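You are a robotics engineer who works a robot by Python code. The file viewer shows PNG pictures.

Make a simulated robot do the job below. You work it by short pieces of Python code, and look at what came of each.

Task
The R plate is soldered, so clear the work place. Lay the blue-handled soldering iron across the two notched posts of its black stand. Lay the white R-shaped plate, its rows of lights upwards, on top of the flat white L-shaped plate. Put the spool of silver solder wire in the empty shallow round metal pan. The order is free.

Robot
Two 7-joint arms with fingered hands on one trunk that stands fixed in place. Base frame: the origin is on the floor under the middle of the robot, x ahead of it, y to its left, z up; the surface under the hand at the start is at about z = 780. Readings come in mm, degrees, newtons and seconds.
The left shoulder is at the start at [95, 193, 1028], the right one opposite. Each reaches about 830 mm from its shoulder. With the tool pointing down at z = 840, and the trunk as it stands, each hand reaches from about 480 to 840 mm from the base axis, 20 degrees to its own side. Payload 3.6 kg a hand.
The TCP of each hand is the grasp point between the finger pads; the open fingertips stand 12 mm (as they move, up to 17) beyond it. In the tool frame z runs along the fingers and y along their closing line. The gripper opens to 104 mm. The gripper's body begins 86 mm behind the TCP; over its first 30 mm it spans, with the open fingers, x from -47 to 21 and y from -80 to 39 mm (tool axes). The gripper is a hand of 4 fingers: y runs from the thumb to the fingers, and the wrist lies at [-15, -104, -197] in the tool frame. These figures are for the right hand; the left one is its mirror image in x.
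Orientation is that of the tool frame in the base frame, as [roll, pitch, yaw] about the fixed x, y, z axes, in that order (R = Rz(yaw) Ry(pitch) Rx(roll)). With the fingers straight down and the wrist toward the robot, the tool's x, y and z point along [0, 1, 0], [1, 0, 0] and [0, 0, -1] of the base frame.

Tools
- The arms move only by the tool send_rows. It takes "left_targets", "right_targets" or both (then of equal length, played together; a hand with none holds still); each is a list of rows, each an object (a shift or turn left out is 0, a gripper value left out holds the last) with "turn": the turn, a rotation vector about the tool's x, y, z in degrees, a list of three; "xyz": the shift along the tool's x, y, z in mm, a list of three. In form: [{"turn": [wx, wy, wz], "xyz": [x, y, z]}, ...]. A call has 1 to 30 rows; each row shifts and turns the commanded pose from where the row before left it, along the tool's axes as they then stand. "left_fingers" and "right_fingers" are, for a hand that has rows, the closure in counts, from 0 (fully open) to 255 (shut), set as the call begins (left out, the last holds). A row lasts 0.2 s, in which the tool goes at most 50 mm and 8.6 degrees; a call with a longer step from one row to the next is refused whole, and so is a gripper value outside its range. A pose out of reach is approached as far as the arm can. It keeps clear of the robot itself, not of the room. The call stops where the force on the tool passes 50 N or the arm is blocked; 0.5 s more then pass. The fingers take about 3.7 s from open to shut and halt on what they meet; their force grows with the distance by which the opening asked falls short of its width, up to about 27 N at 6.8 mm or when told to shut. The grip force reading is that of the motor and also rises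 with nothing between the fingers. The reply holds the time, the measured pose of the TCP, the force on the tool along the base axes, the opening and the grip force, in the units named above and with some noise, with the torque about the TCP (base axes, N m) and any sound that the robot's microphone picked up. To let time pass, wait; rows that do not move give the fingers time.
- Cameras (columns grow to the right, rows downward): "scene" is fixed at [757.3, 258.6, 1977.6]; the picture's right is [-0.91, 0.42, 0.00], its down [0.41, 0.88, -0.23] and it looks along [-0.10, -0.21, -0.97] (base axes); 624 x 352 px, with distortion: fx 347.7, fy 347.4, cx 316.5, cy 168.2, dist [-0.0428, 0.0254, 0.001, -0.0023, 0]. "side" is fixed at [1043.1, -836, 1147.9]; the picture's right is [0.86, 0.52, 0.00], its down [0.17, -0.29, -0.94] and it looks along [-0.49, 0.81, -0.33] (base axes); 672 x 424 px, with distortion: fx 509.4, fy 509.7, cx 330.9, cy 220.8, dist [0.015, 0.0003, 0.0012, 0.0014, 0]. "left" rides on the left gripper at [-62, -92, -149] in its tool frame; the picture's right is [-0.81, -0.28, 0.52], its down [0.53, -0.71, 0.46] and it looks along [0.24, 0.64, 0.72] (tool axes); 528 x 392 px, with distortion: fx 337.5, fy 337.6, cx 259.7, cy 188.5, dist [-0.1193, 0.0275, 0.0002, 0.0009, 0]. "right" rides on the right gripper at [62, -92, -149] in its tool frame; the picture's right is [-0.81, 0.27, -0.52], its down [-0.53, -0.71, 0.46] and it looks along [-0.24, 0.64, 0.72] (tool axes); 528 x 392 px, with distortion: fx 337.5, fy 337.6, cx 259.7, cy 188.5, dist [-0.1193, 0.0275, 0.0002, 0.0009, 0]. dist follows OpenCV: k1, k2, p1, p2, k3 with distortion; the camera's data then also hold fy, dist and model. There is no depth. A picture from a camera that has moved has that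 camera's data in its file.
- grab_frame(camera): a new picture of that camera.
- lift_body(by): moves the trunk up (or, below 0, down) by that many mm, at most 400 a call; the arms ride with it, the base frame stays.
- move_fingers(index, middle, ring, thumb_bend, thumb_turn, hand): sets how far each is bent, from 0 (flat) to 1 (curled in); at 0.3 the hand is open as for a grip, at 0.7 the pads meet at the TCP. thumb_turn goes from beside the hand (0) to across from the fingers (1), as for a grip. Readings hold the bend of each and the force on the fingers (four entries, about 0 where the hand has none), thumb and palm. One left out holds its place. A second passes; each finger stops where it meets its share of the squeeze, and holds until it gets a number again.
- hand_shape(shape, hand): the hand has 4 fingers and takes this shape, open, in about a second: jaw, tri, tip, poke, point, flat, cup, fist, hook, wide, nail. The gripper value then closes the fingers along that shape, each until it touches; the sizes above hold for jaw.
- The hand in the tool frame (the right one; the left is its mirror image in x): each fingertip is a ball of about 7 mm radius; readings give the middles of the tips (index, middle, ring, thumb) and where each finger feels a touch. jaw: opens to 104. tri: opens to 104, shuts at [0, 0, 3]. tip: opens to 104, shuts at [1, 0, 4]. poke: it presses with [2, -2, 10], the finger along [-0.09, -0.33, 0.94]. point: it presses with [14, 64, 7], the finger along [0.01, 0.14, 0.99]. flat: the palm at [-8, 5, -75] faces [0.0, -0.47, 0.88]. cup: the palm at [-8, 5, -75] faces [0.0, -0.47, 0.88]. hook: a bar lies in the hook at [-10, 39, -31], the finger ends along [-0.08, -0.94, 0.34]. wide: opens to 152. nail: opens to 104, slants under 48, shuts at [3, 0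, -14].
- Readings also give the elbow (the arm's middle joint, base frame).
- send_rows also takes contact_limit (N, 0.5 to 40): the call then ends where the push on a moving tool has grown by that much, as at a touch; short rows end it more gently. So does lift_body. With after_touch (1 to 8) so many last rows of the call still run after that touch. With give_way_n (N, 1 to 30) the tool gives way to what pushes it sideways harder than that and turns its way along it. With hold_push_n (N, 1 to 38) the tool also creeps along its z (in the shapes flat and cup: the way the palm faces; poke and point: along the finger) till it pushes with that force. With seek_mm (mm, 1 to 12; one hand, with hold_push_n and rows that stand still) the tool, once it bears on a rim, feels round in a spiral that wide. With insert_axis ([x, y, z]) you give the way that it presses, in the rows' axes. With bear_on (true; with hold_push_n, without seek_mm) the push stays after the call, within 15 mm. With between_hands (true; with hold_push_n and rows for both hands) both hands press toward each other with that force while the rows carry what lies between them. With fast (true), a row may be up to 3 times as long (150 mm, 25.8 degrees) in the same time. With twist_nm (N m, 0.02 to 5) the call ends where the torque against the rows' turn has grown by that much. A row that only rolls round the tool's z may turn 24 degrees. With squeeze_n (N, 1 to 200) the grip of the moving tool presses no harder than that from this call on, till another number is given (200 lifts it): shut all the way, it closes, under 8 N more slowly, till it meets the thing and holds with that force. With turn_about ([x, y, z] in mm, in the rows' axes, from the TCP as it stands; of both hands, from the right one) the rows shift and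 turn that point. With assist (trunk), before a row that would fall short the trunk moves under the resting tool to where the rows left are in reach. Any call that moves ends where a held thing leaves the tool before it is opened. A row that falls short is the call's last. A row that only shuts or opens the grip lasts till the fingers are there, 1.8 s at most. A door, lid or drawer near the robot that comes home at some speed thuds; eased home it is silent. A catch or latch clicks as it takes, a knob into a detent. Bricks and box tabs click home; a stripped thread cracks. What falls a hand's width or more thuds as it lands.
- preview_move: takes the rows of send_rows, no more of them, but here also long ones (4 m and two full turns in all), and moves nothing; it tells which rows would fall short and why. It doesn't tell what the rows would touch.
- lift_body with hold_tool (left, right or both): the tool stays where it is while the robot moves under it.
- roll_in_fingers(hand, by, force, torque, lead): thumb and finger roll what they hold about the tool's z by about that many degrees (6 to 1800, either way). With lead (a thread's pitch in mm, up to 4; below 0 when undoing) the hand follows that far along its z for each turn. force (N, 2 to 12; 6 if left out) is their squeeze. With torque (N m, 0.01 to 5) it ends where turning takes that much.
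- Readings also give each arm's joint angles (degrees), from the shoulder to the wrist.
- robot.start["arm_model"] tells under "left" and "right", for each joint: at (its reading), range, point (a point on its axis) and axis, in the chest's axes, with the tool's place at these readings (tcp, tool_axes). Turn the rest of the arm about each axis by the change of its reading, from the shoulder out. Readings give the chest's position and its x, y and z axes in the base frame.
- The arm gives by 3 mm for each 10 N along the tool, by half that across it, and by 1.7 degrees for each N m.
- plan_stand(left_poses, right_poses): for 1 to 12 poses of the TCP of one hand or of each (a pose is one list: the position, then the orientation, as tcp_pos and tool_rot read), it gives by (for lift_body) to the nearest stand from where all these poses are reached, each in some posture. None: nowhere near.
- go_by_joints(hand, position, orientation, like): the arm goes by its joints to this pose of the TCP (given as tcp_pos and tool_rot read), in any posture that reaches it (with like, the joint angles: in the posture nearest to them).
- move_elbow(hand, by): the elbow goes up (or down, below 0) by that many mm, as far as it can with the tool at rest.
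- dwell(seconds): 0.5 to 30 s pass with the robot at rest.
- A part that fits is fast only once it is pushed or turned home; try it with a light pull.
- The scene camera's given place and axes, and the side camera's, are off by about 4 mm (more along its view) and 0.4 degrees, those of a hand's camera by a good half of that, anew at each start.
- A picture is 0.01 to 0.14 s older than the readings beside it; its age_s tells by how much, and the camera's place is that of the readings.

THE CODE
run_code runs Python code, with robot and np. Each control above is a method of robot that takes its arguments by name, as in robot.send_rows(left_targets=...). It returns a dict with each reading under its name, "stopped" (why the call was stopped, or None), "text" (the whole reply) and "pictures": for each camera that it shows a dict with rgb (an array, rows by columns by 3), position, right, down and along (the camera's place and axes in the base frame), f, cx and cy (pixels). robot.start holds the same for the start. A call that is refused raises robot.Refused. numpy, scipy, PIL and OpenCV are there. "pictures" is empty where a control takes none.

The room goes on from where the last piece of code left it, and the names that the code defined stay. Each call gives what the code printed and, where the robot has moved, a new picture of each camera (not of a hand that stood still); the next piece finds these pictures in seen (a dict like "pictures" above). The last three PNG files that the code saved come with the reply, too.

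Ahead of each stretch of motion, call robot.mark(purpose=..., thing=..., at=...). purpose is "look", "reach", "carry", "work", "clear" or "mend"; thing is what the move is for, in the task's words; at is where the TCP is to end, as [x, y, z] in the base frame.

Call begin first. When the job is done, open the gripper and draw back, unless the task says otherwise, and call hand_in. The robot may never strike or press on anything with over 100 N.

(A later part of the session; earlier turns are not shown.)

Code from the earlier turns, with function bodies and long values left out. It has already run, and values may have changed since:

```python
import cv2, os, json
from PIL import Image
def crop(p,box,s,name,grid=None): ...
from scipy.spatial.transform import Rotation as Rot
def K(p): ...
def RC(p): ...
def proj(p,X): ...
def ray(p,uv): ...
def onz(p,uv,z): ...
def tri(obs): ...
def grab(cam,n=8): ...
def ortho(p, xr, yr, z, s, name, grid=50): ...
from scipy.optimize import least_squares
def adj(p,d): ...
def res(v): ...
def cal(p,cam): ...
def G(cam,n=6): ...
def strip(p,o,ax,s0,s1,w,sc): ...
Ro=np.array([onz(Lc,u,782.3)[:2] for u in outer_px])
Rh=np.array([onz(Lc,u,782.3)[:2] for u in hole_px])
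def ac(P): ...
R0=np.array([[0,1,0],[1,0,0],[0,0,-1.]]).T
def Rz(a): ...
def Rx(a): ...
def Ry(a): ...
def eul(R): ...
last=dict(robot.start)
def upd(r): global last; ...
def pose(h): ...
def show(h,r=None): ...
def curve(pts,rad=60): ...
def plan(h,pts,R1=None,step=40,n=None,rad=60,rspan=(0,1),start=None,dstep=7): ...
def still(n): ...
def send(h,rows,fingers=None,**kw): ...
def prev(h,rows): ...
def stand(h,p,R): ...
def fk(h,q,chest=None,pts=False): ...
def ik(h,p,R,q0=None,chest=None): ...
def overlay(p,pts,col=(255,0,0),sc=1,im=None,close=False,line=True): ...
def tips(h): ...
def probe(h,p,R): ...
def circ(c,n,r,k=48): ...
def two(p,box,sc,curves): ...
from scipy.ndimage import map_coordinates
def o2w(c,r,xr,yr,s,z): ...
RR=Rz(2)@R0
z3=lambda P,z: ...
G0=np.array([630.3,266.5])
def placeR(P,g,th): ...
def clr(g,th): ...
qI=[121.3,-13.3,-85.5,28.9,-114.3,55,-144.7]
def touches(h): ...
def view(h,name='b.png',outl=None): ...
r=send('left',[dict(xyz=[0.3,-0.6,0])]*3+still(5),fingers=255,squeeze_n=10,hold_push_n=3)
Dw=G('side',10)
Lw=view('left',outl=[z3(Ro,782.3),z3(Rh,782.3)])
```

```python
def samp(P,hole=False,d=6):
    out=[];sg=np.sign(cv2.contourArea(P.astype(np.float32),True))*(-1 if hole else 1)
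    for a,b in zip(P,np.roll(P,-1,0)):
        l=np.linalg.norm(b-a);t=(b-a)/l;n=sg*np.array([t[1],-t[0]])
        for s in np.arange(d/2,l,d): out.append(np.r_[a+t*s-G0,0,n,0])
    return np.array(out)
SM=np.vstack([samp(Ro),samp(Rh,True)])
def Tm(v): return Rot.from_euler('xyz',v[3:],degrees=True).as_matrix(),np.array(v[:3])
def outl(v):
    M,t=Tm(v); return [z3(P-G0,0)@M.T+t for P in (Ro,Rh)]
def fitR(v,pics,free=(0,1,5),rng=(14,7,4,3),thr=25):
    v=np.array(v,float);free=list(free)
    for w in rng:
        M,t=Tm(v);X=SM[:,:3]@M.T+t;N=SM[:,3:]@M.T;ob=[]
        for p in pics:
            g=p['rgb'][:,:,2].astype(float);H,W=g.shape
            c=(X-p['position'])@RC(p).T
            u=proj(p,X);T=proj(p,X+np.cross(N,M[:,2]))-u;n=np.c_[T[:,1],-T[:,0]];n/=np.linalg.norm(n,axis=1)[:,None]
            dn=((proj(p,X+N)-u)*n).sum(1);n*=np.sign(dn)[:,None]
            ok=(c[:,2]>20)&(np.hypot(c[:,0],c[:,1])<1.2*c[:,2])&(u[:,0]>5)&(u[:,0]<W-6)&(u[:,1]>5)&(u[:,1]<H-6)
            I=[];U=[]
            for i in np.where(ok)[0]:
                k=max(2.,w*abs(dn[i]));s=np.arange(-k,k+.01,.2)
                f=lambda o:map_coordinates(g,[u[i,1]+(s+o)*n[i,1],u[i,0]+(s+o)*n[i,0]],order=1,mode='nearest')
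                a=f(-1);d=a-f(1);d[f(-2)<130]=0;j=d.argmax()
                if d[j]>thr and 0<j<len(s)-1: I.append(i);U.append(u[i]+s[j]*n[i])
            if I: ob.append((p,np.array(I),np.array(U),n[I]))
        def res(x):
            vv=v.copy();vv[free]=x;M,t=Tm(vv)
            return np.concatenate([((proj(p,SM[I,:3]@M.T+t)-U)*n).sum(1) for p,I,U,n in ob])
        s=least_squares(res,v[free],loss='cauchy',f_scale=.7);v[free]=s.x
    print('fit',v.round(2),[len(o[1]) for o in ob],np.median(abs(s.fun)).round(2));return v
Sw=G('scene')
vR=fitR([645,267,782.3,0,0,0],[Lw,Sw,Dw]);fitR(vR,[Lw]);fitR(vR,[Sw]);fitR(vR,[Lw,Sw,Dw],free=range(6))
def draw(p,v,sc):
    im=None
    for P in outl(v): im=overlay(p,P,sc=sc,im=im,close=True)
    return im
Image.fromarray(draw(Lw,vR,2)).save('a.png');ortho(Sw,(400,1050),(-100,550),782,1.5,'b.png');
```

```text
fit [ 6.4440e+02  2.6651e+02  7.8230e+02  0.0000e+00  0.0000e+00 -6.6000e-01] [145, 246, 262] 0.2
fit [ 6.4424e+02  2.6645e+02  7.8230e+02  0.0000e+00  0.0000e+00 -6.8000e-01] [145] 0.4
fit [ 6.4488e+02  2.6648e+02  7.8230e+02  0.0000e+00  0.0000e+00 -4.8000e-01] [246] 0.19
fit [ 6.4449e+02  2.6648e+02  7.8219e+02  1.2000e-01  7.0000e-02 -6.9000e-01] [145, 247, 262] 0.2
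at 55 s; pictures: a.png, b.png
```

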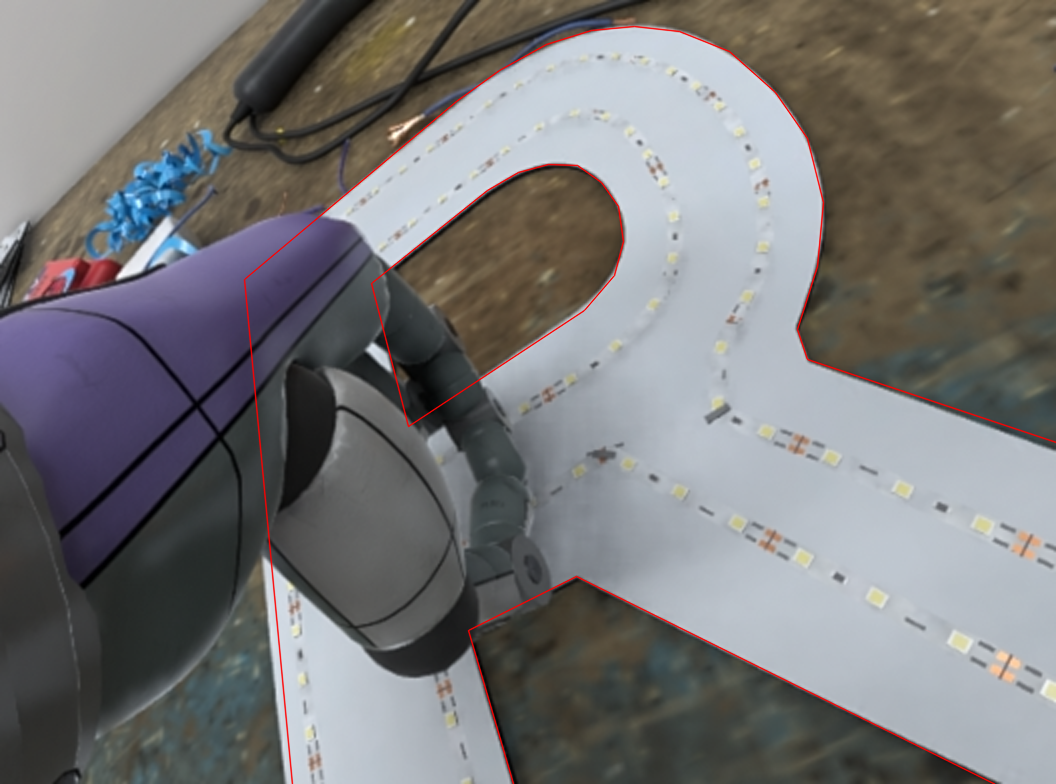

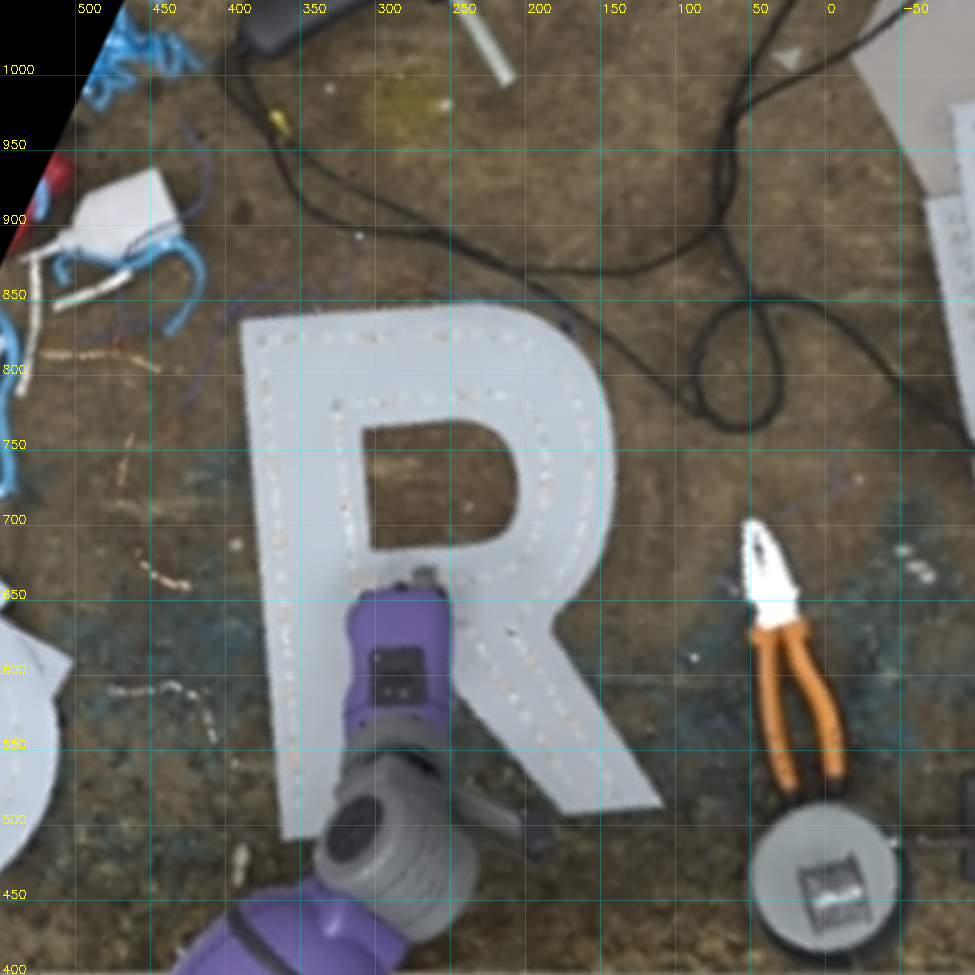

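```python
np.set_printoptions(suppress=True)
def upd(r):
    for h in ('left','right'): last.pop(h+'_touch',None); last.pop(h+'_mean force',None)
    last.update(r); return r
robot.mark(purpose='mend',thing='white R-shaped plate',at=[645,267,790])
RR=Rz(1.3)@Ry(0.8)@R0
r=send('left',plan('left',[[644.5,267,803]],RR,n=3))
r=upd(robot.hand_shape(shape='tri',hand='left')); show('left',r)
r=send('left',plan('left',[[645,267,785]],RR,n=6),fingers=48,contact_limit=5)
Dw=G('side',10);crop(Dw,(380,120,480,215),10,'a.png',10)
Lw=view('left',outl=outl(vR))
print(tips('left').round(1)); print(np.round(touches('left'),1))
```

```text
t 56.1 stopped None
   tcp_pos [645.1, 265.7, 803.0]
   tool_rot [-179.4, 0.1, 91.6]
   ft_force [0.2, 0.1, 0.2]
   ft_torque [-0.03, 0.01, 0.01]
   opening 0.0
   grip_force 2.2
   bend [0.76, 0.97, 0.99, 0.51, 1.0]
   finger forces [0.0, 0.0, 0.0, 0.1, 0.0, 0.0]
   fingertips [[-3.4, 6.3, -14.8], [9.4, -2.9, -54.1], [25.7, -5.5, -62.1], [-2.5, -6.4, -15.3]]
   joint angles [125.1, 54.8, -93.6, 92.5, 62.9, -58.6, 47.7]
   elbow [299.1, 428.0, 1025.1]
   | left joints allow a turn about the tool's z of: [90.0, -120.0]
   | chest position: [78.2, -0.1, 1040.3]
t 57.0 stopped None
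   tcp_pos [644.9, 265.7, 802.8]
   tool_rot [-179.4, 0.1, 91.6]
   ft_force [0.2, -0.2, 0.1]
   ft_torque [0.0, -0.01, -0.03]
   opening 97.5
   grip_force 0.1
   bend [0.32, 0.34, 0.95, 0.32, 0.97]
   finger forces [0.1, 0.0, 0.0, 0.1, 0.1, 0.1]
   fingertips [[-6.2, 56.6, 3.4], [9.8, 54.0, 4.8], [25.0, -6.5, -56.2], [-0.5, -57.2, 2.9]]
   joint angles [125.1, 54.8, -93.6, 92.6, 62.9, -58.6, 47.8]
   elbow [299.1, 428.0, 1025.1]
   | chest position: [78.2, -0.1, 1040.3]
t 58.7 stopped stopped in row 6 (left hand): the force on the tool changed by as much as was asked; the commanded pose now lies on the row's line, as far along as the tool got
   tcp_pos [646.6, 266.3, 792.6]
   tool_rot [-179.3, -0.2, 91.2]
   ft_force [-0.6, -0.8, 1.4]
   ft_torque [0.01, -0.09, 0.0]
   opening 88.1
   grip_force 9.2
   bend [0.35, 0.38, 0.95, 0.38, 0.98]
   finger forces [0.3, 0.6, 0.0, 0.0, 0.0, 0.0]
   fingertips [[-8.0, 48.8, 5.8], [8.7, 49.0, 4.1], [24.8, -6.3, -55.3], [0.1, -48.5, 2.7]]
   joint angles [123.9, 54.7, -93.5, 91.9, 62.2, -57.5, 47.3]
   elbow [299.1, 429.7, 1019.4]
   | left_touch: [-, [11.1, 50.1, 11.7], -, -]
   | left joints allow a turn about the tool's z of: [90.0, -120.0]
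   | chest position: [78.1, -0.1, 1040.3]
   | stopped in row 6 (left hand): the force on the tool changed by as much as was asked; the commanded pose now lies on the row's line, as far along as the tool got
[[695.5 259.3 786.2]
 [695.4 276.  787.9]
 [640.5 290.8 848.1]
 [598.1 265.4 790.5]]
[[696.3 278.5 780.3]]
at 59 s; pictures: scene, left, side, a.png, b.png
```

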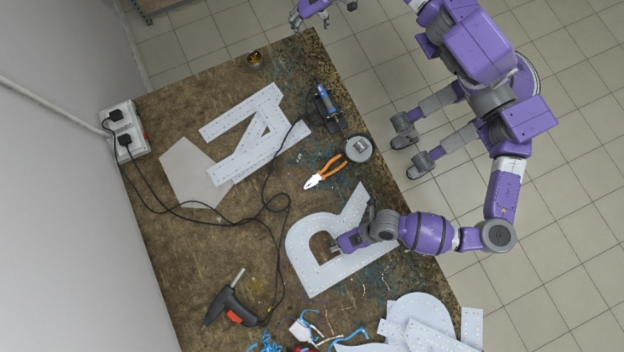

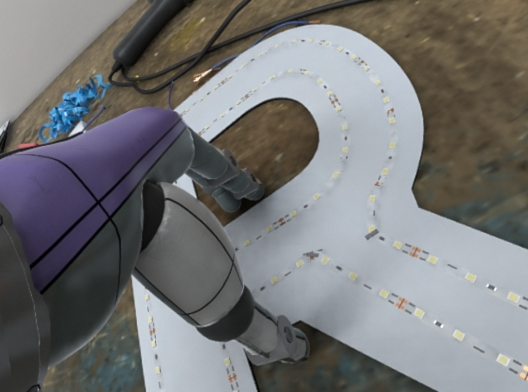

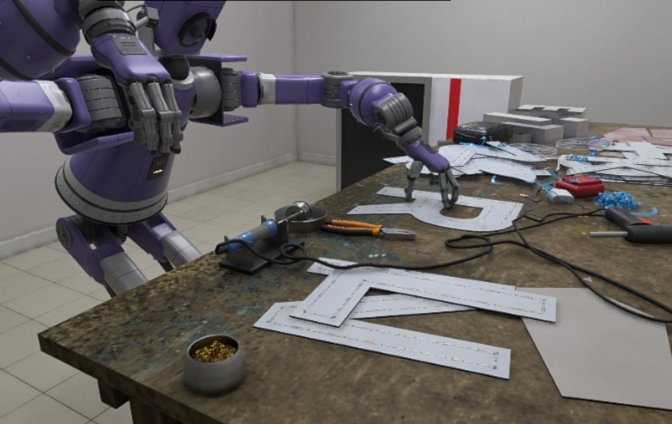

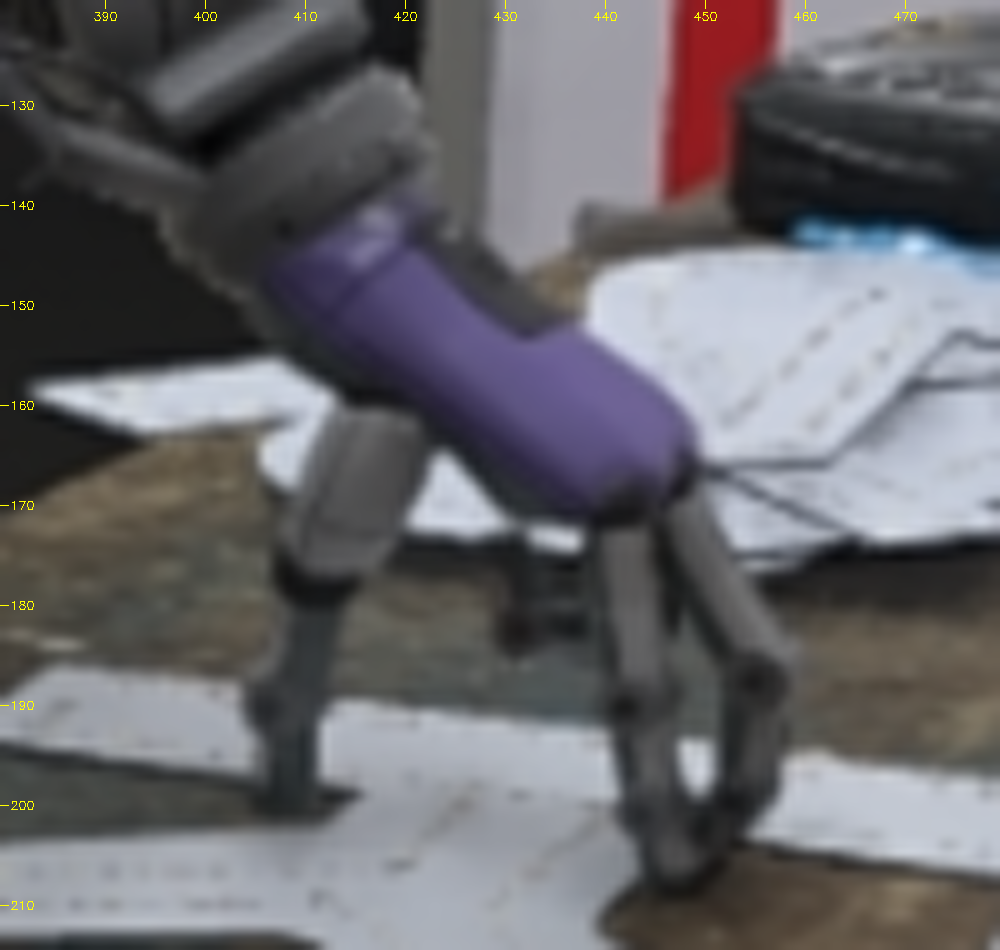

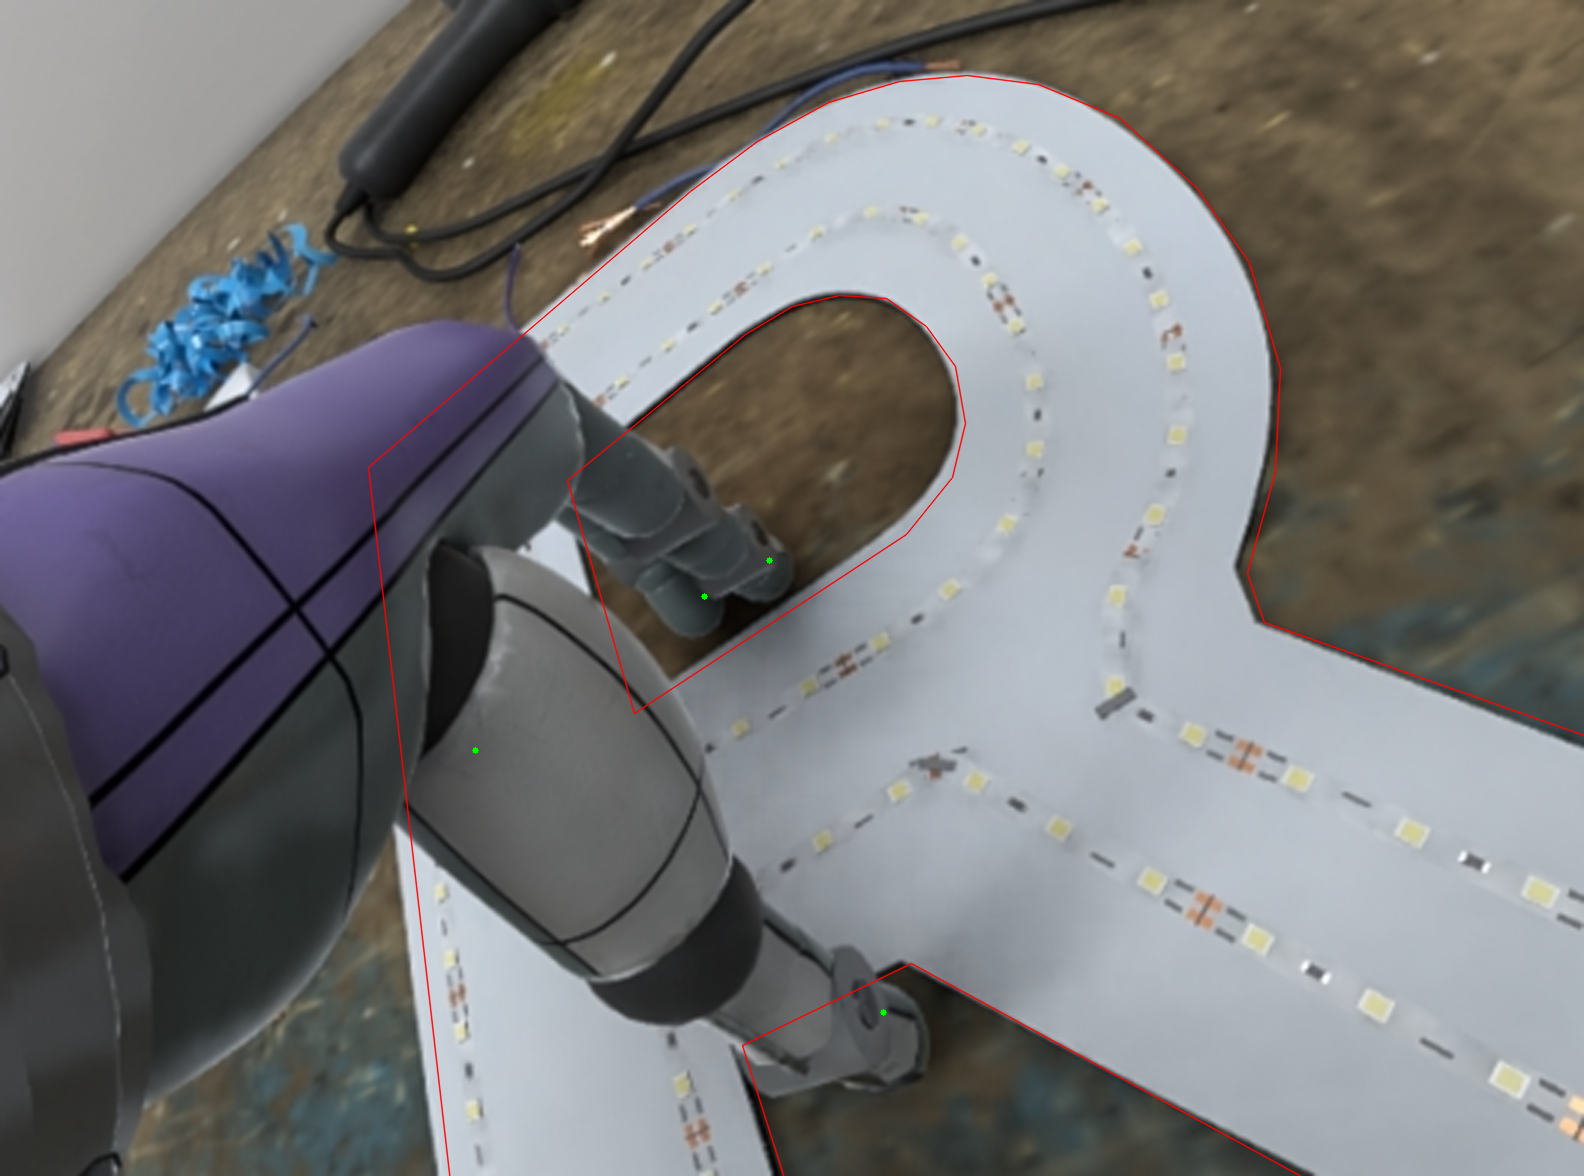

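```python
p,R=pose('left')
RR=Rz(1.3)@Ry(-0.3)@R0
r=send('left',plan('left',[p+[-0.5,0,-0.8]],RR,n=2)+still(3),hold_push_n=3)
print(tips('left').round(1)); print(np.round(touches('left'),1))
```

```text
t 60.0 stopped None
   tcp_pos [645.6, 266.0, 790.8]
   tool_rot [179.8, 0.0, 91.0]
   ft_force [-0.9, 0.2, 2.8]
   ft_torque [0.0, -0.12, 0.0]
   opening 83.0
   grip_force 0.1
   bend [0.38, 0.36, 0.95, 0.38, 0.98]
   finger forces [0.0, 2.9, 0.1, 0.0, 0.0, 0.0]
   fingertips [[-9.3, 48.6, 4.0], [9.4, 50.4, 3.2], [24.8, -6.3, -55.3], [-0.1, -50.1, 2.8]]
   joint angles [123.5, 55.2, -93.5, 92.8, 61.2, -56.8, 48.1]
   elbow [295.0, 433.1, 1020.2]
   | left_mean force: [-0.68, -0.37, 2.21]
   | left_touch: [-, [11.5, 52.0, 10.9], -, -]
   | right_mean force: [0.02, -0.02, -0.24]
   | left joints allow a turn about the tool's z of: [90.0, -120.0]
   | chest position: [77.9, -0.3, 1040.3]
[[694.4 257.5 787. ]
 [695.8 276.3 787.8]
 [638.7 290.7 846.1]
 [595.5 265.  787.8]]
[[697.4 278.4 780.1]]
at 60 s; pictures: scene, left, side
```

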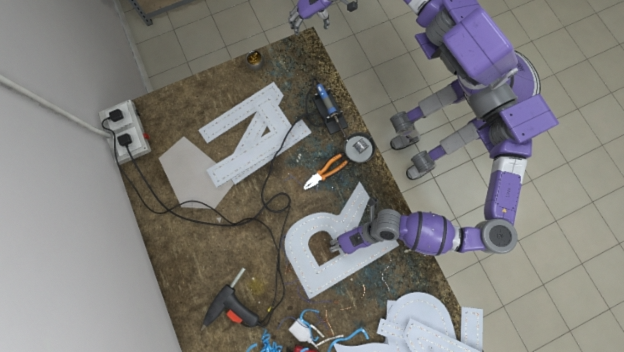

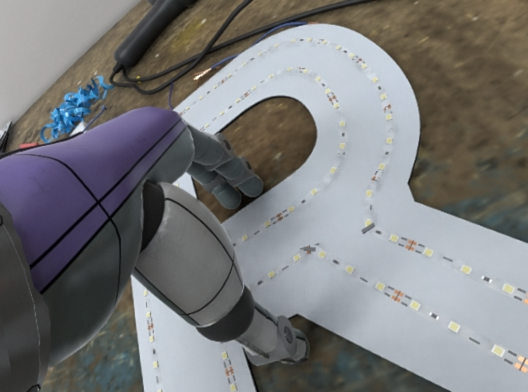

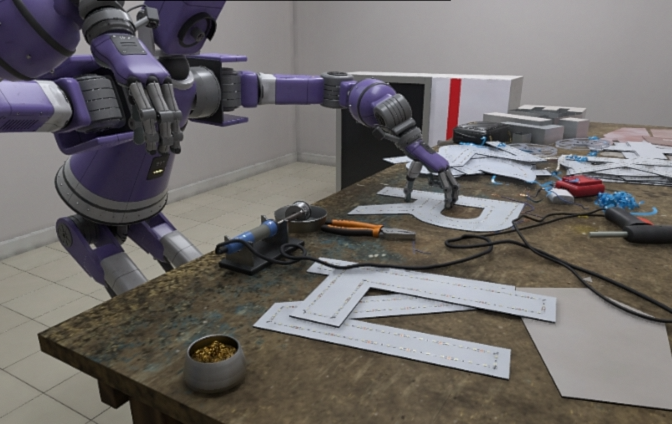

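```python
p,R=pose('left')
RR=Rz(1.3)@Rx(2)@Ry(-0.7)@R0
r=send('left',plan('left',[p+[-1,0.5,0]],RR,n=1)+still(6),fingers=105,squeeze_n=12,hold_push_n=4)
print(tips('left').round(1)); print(np.round(touches('left'),1))
Dw=G('side',10);crop(Dw,(380,120,480,215),10,'a.png',10)
Lw=view('left',outl=outl(vR));Sw=G('scene');fitR(vR,[Lw,Sw,Dw],free=range(6))
```

```text
t 61.9 stopped None
   tcp_pos [644.1, 267.3, 795.2]
   tool_rot [179.6, -1.5, 91.5]
   ft_force [-0.5, 1.9, 7.2]
   ft_torque [-0.01, 0.05, 0.03]
   opening 61.2
   grip_force 7.7
   bend [0.47, 0.46, 0.99, 0.46, 1.0]
   finger forces [2.8, 1.9, 0.0, 0.0, 6.2, 0.1]
   fingertips [[-8.4, 36.2, 4.4], [9.7, 38.3, 4.6], [25.0, -5.8, -61.9], [-0.4, -36.3, 2.9]]
   joint angles [123.9, 54.9, -93.6, 93.7, 59.5, -58.4, 49.4]
   elbow [299.2, 430.9, 1020.2]
   | left_mean force: [-0.04, 0.16, 5.62]
   | left_touch: [[-9.5, 37.2, 9.9], [5.4, 38.5, 11.2], -, [2.3, -36.7, 10.1]]
   | right_mean force: [0.13, -0.15, -0.02]
   | left joints allow a turn about the tool's z of: [90.0, -120.0]
   | chest position: [77.7, -0.3, 1040.3]
[[680.5 260.  790.8]
 [682.2 278.1 791.1]
 [637.3 290.5 857.7]
 [607.8 266.  792. ]]
[[681.6 259.  785.3]
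 [682.5 274.  784.4]
 [607.4 268.9 784.9]]
fit [642.32 268.8  782.3    0.25  -0.08  -0.73] [126, 238, 251] 0.4
at 62 s; pictures: scene, left, side, a.png, b.png
```

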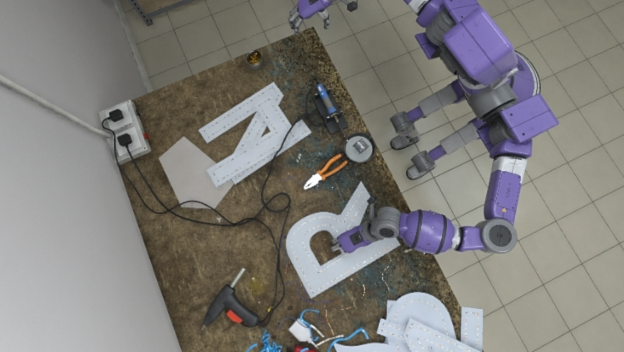

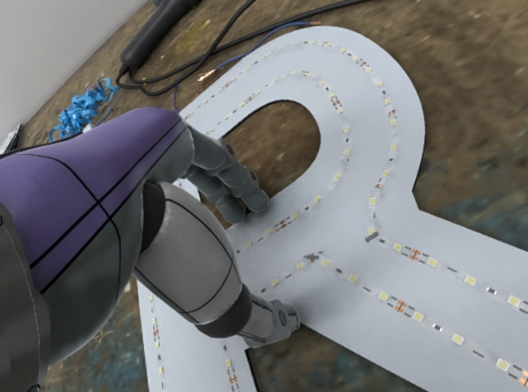

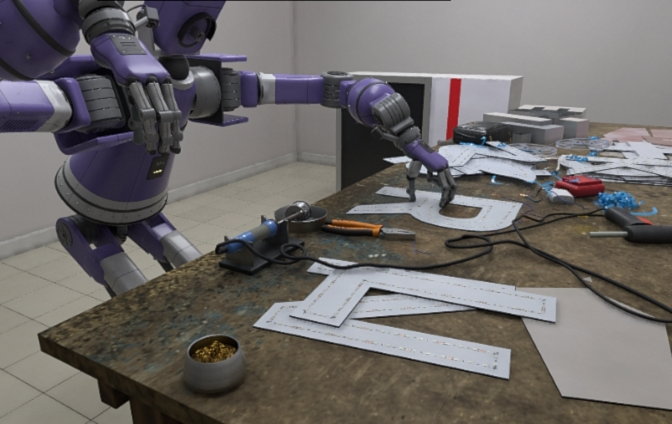

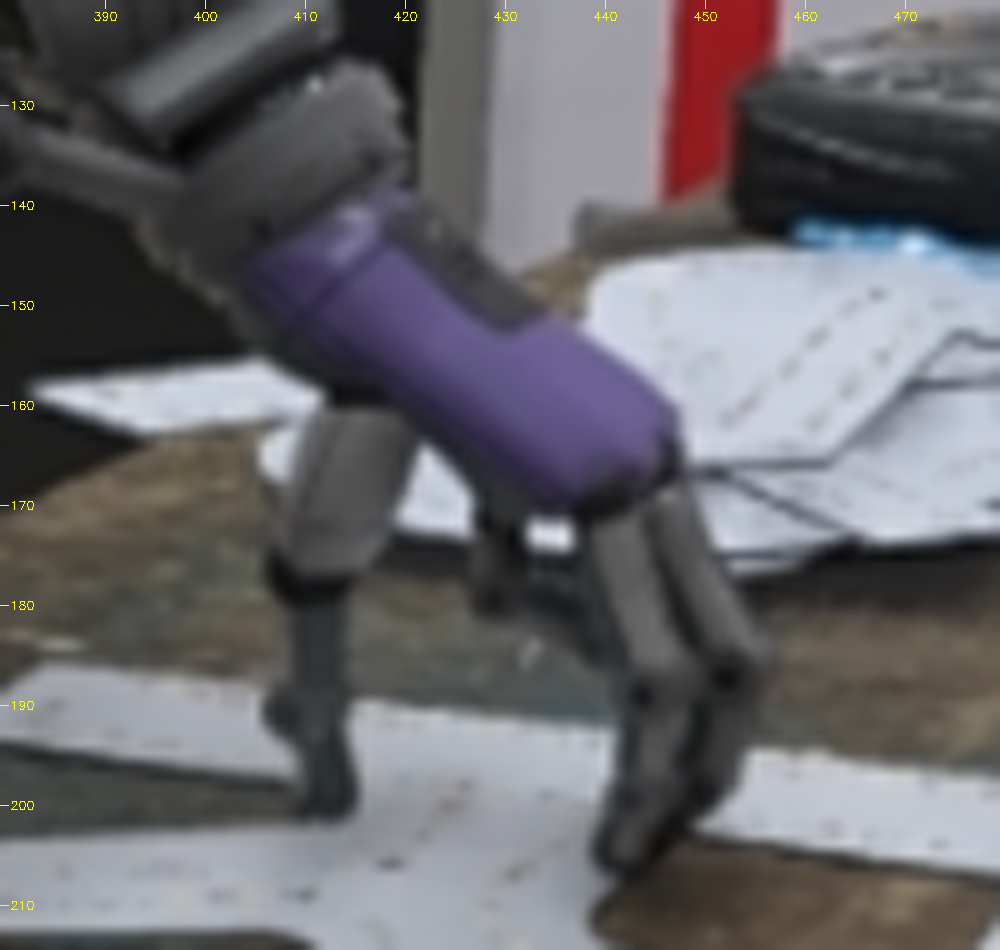

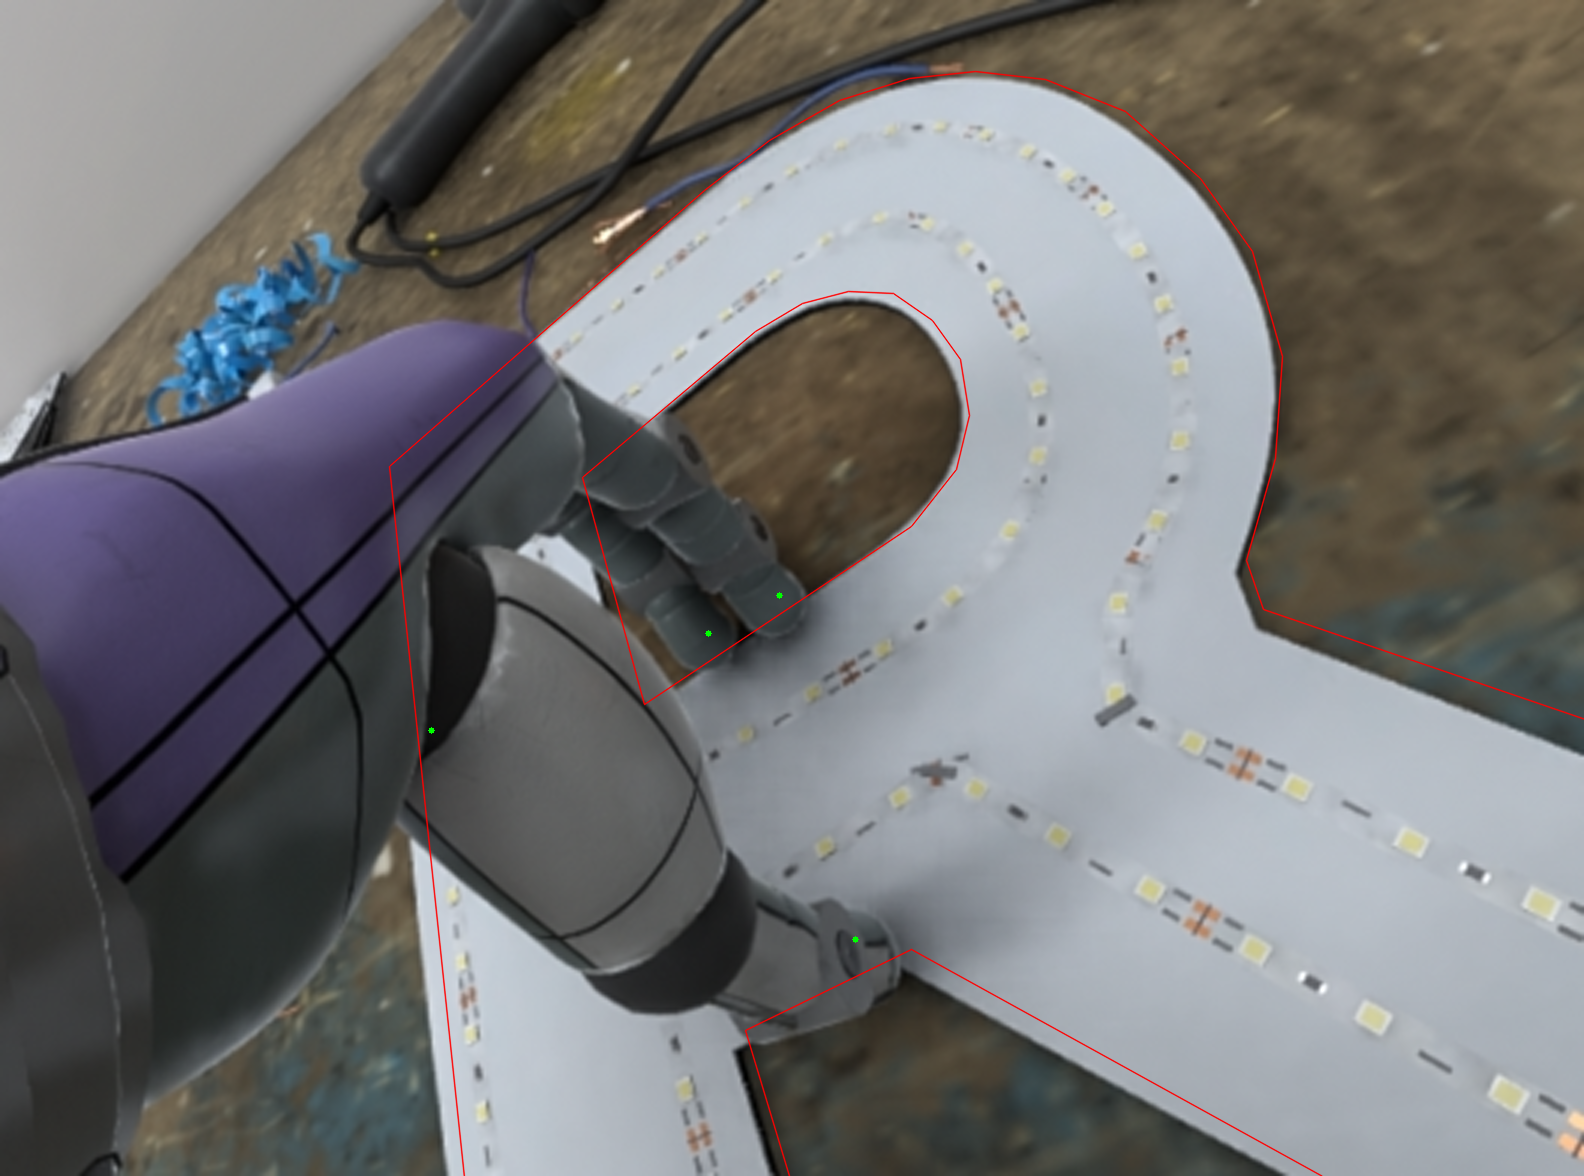

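```python
vR=fitR(vR,[Lw,Sw,Dw])
# bench edge
g=Sw['rgb'].astype(float).mean(2)
for y in (100,130,450,500,550):
    xs=np.arange(380,420,.5);u=proj(Sw,np.c_[xs,np.full(len(xs),y),np.full(len(xs),780)]);v=map_coordinates(g,[u[:,1],u[:,0]],order=3);print(y,xs[np.gradient(v).argmin()])
for yw in (0,10,20,28,35):
    print('place',yw,[(x,y,probe('right',[x,y,800],Rz(yw)@R0)) for x,y in [(760,-220),(775,-220),(790,-220),(805,-220),(780,-245)]])
for yw in (0,12):
    print('pick',yw,[(y,probe('right',[493,y,800],Rz(yw)@Ry(-11)@R0),ik('right',np.array([493,y,800.]),Rz(yw)@Ry(-11)@R0,qI)[0].round().tolist()) for y in (200,225,250)])
for yw in (-30,-50,-70,-90):
    for pt in (10,20,30):
        Rl=Rz(yw)@Ry(-pt)@R0; tl=np.array([352,315,778])-Rl@[0,38,10]
        q,e=ik('left',tl,Rl); _,_,Ps,_=fk('left',q,pts=True)
        print('press',yw,pt,tl.round(),q.round(),round(e),Ps[3].round(),Ps[5].round(),probe('left',tl,Rl))
```

```text
fit [642.41 268.9  782.3    0.     0.    -0.73] [127, 238, 251] 0.4
100 401.0
130 399.5
450 401.5
500 400.5
550 400.5
place 0 [(760, -220, 'ok'), (775, -220, 'ok'), (790, -220, 'ok'), (805, -220, '-50.0'), (780, -245, 'ok')]
place 10 [(760, -220, 'ok'), (775, -220, 'ok'), (790, -220, 'post'), (805, -220, '-50.0'), (780, -245, 'post')]
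place 20 [(760, -220, 'post'), (775, -220, 'post'), (790, -220, '-50.0'), (805, -220, '-100.0'), (780, -245, 'post')]
place 28 [(760, -220, 'post'), (775, -220, 'post'), (790, -220, '-100.0'), (805, -220, '-150.0'), (780, -245, '-50.0')]
place 35 [(760, -220, 'post'), (775, -220, '-50.0'), (790, -220, '-100.0'), (805, -220, '--'), (780, -245, '-100.0')]
pick 0 [(200, 'ok', [115.0, -11.0, -90.0, 91.0, -149.0, 101.0, -83.0]), (225, 'ok', [121.0, -16.0, -96.0, 86.0, -141.0, 95.0, -78.0]), (250, 'ok', [131.0, -23.0, -104.0, 78.0, -130.0, 87.0, -73.0])]
pick 12 [(200, 'ok', [120.0, -6.0, -94.0, 97.0, -145.0, 89.0, -87.0]), (225, 'ok', [130.0, -12.0, -103.0, 91.0, -135.0, 81.0, -79.0]), (250, 'ok', [131.0, -16.0, -104.0, 86.0, -133.0, 78.0, -79.0])]
press -30 10 [318. 335. 781.] [ 90. 124. -87. 143.  94. -12. -19.] 10 [ -25.  468. 1119.] [207. 402. 958.] ok
press -30 20 [318. 335. 774.] [ 121.  130. -113.  137.  123.  -21.  -60.] 0 [ -85.  450. 1035.] [182. 430. 924.] ok
press -30 30 [319. 334. 768.] [ 127.  132. -123.  133.  153.  -23.  -96.] 0 [ -98.  440. 1012.] [163. 441. 886.] ok
press -50 10 [327. 345. 781.] [ 36. 130. -55. 128.  34.  32.  36.] 0 [ 111.  447. 1211.] [250. 460. 957.] ok
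press -50 20 [327. 345. 774.] [ 121.  120. -109.  123.  142.  -42.  -84.] 0 [ -37.  477. 1031.] [232. 481. 924.] ok
press -50 30 [328. 344. 768.] [ 121.  119. -116.  118.  163.  -43. -107.] 0 [ -34.  479. 1029.] [218. 498. 886.] ok
press -70 10 [339. 352. 781.] [ 91. 108. -77. 116. 143. -53. -90.] 0 [  41.  498. 1074.] [306. 486. 957.] ok
press -70 20 [339. 352. 774.] [ 110.  107.  -98.  110.  151.  -58. -100.] 0 [  32.  499. 1043.] [296. 512. 924.] ok
press -70 30 [339. 351. 768.] [ 115.  105. -109.  103.  163.  -63. -113.] 0 [  39.  501. 1030.] [289. 533. 886.] ok
press -90 10 [352. 354. 781.] [101.  97. -81. 105. 138. -73. -96.] 0 [  89.  505. 1036.] [367. 491. 957.] ok
press -90 20 [352. 354. 774.] [ 122.   95. -105.   98.  147.  -77. -105.] 1 [  94.  506. 1021.] [367. 519. 925.] ok
press -90 30 [352. 353. 768.] [  87.   92.  -78.   90.  160.  -81. -116.] 0 [ 113.  505. 1020.] [367. 542. 886.] ok
at 62 s; pictures: scene, side
```

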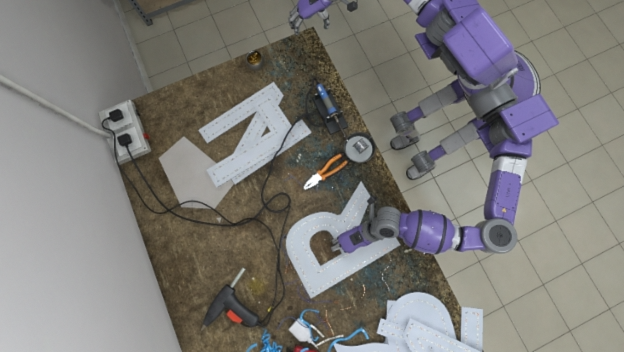

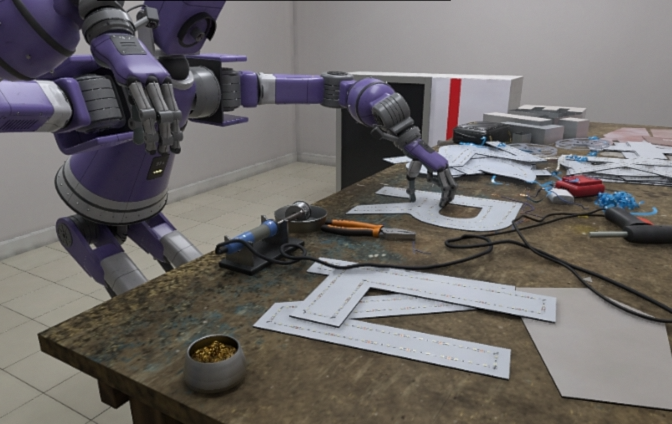

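```python
robot.mark(purpose='work',thing='white R-shaped plate',at=[495,235,794])
p,R=pose('left')
d=np.array([493-vR[0],236-vR[1],0])
rows=plan('left',[p+d*0.3],R,n=4)
r=send('left',rows,hold_push_n=7)
p2,_=pose('left');v=vR.copy();v[:2]+=(p2-p)[:2]
Lw=G('left');Sw=G('scene');Dw=G('side');print(v);vR=fitR(v,[Lw,Sw,Dw],rng=(25,14,7,4,3))
Image.fromarray(draw(Lw,vR,2)).save('a.png')
```

```text
t 63.2 stopped None
   tcp_pos [601.0, 257.2, 793.1]
   tool_rot [179.4, -1.5, 91.5]
   ft_force [3.2, -0.1, 6.3]
   ft_torque [0.05, 0.03, 0.03]
   opening 60.9
   grip_force 1.6
   bend [0.46, 0.45, 0.99, 0.47, 1.0]
   finger forces [2.4, 3.4, 0.1, 0.1, 4.1, 0.0]
   fingertips [[-7.5, 38.0, 4.2], [8.6, 41.0, 3.2], [24.6, -6.3, -60.8], [-0.4, -36.3, 2.9]]
   joint angles [123.0, 60.5, -92.9, 106.0, 55.2, -62.1, 56.1]
   elbow [272.7, 451.7, 1015.8]
   | left_touch: [[-10.3, 38.8, 11.0], [6.0, 38.4, 10.9], -, [0.5, -36.5, 10.7]]
   | left joints allow a turn about the tool's z of: [130.0, -160.0]
   | chest position: [78.0, -0.3, 1040.3]
[599.31455827 258.80237508 782.3          0.           0.
  -0.73085322]
fit [599.68 258.82 782.3    0.     0.    -0.96] [128, 243, 254] 0.39
at 63 s; pictures: scene, left, side, a.png
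```

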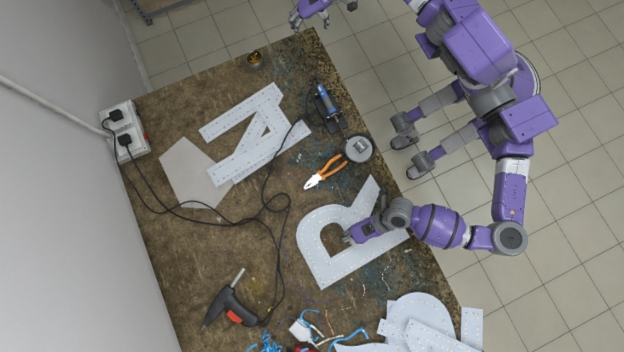

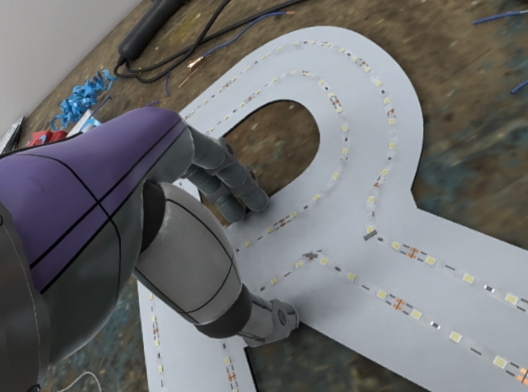

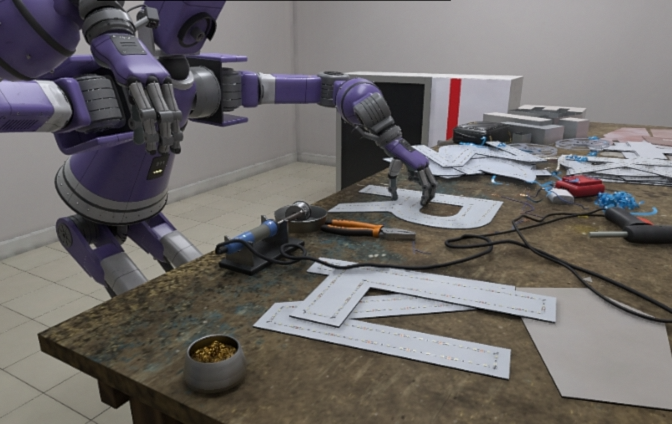

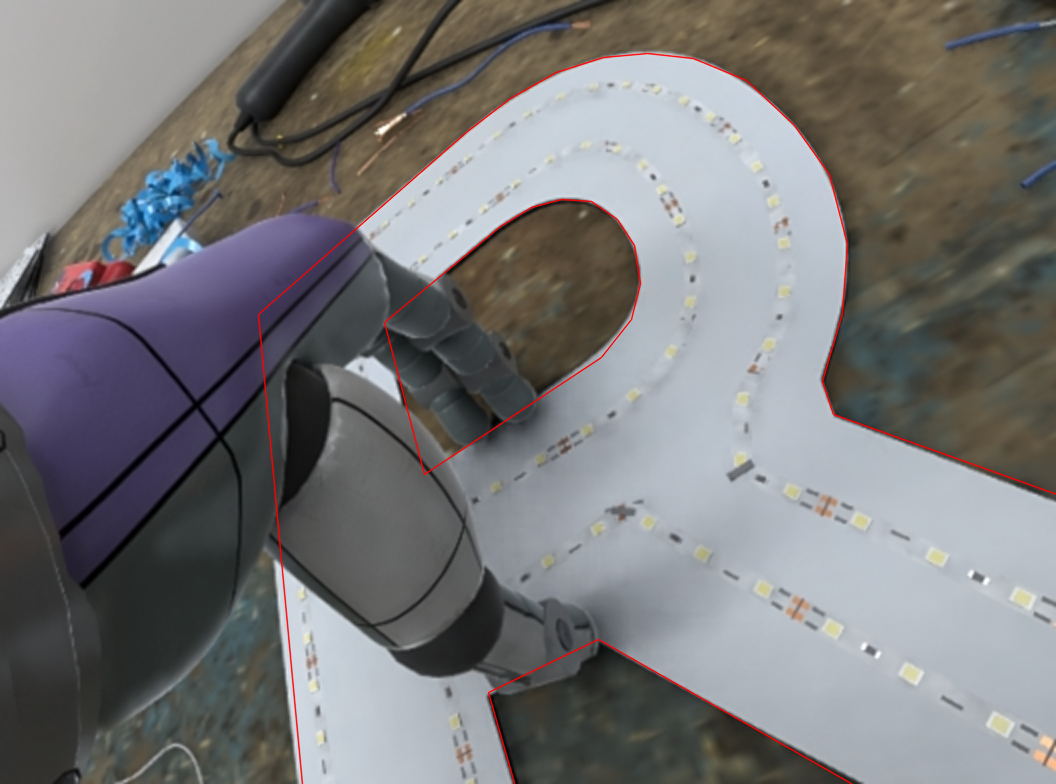

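```python
p,R=pose('left')
d=np.array([493-vR[0],236-vR[1],0])
r=send('left',plan('left',[p+d],Rz(1)@R,n=8),hold_push_n=6)
p2,_=pose('left');v=vR.copy();v[:2]+=(p2-p)[:2]
Lw=G('left');Sw=G('scene');Dw=G('side');print(v);vR=fitR(v,[Lw,Sw,Dw],rng=(14,7,4,3))
Image.fromarray(draw(Lw,vR,2)).save('a.png');ortho(Sw,(200,950),(-100,700),782,1.3,'b.png');Image.fromarray(draw(Dw,vR,4)[100*4:280*4,220*4:520*4]).save('c.png')
print(outl(vR)[0][-6:].round(1))
```

```text
t 65.2 stopped None
   tcp_pos [493.9, 236.0, 793.6]
   tool_rot [179.3, -1.9, 92.1]
   ft_force [1.8, 0.3, 7.0]
   ft_torque [0.01, -0.03, 0.01]
   opening 60.5
   grip_force 0.7
   bend [0.47, 0.45, 0.96, 0.47, 1.0]
   finger forces [2.0, 2.9, 0.1, 0.1, 3.1, 0.0]
   fingertips [[-8.0, 36.8, 3.3], [9.3, 39.2, 4.2], [25.0, -7.3, -55.5], [0.0, -37.5, 3.4]]
   joint angles [119.7, 70.8, -91.1, 131.8, 47.5, -72.1, 69.8]
   elbow [224.2, 478.9, 1013.6]
   | left_touch: [[-9.0, 37.6, 10.3], [7.5, 38.1, 11.5], -, [-0.6, -37.0, 10.9]]
   | left joints allow a turn about the tool's z of: [230.0, -100.0]
   | chest position: [78.0, -0.2, 1040.3]
[492.57833246 237.61860547 782.3          0.           0.
  -0.9565591 ]
fit [492.76 236.68 782.3    0.     0.    -0.12] [127, 230, 247] 0.39
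[[361.8  77.  782.3]
 [355.4 142.7 782.3]
 [454.2 230.9 782.3]
 [453.5 266.2 782.3]
 [343.6 257.6 782.3]
 [337.1 331.3 782.3]]
at 65 s; pictures: scene, left, side, a.png, b.png, c.png
```

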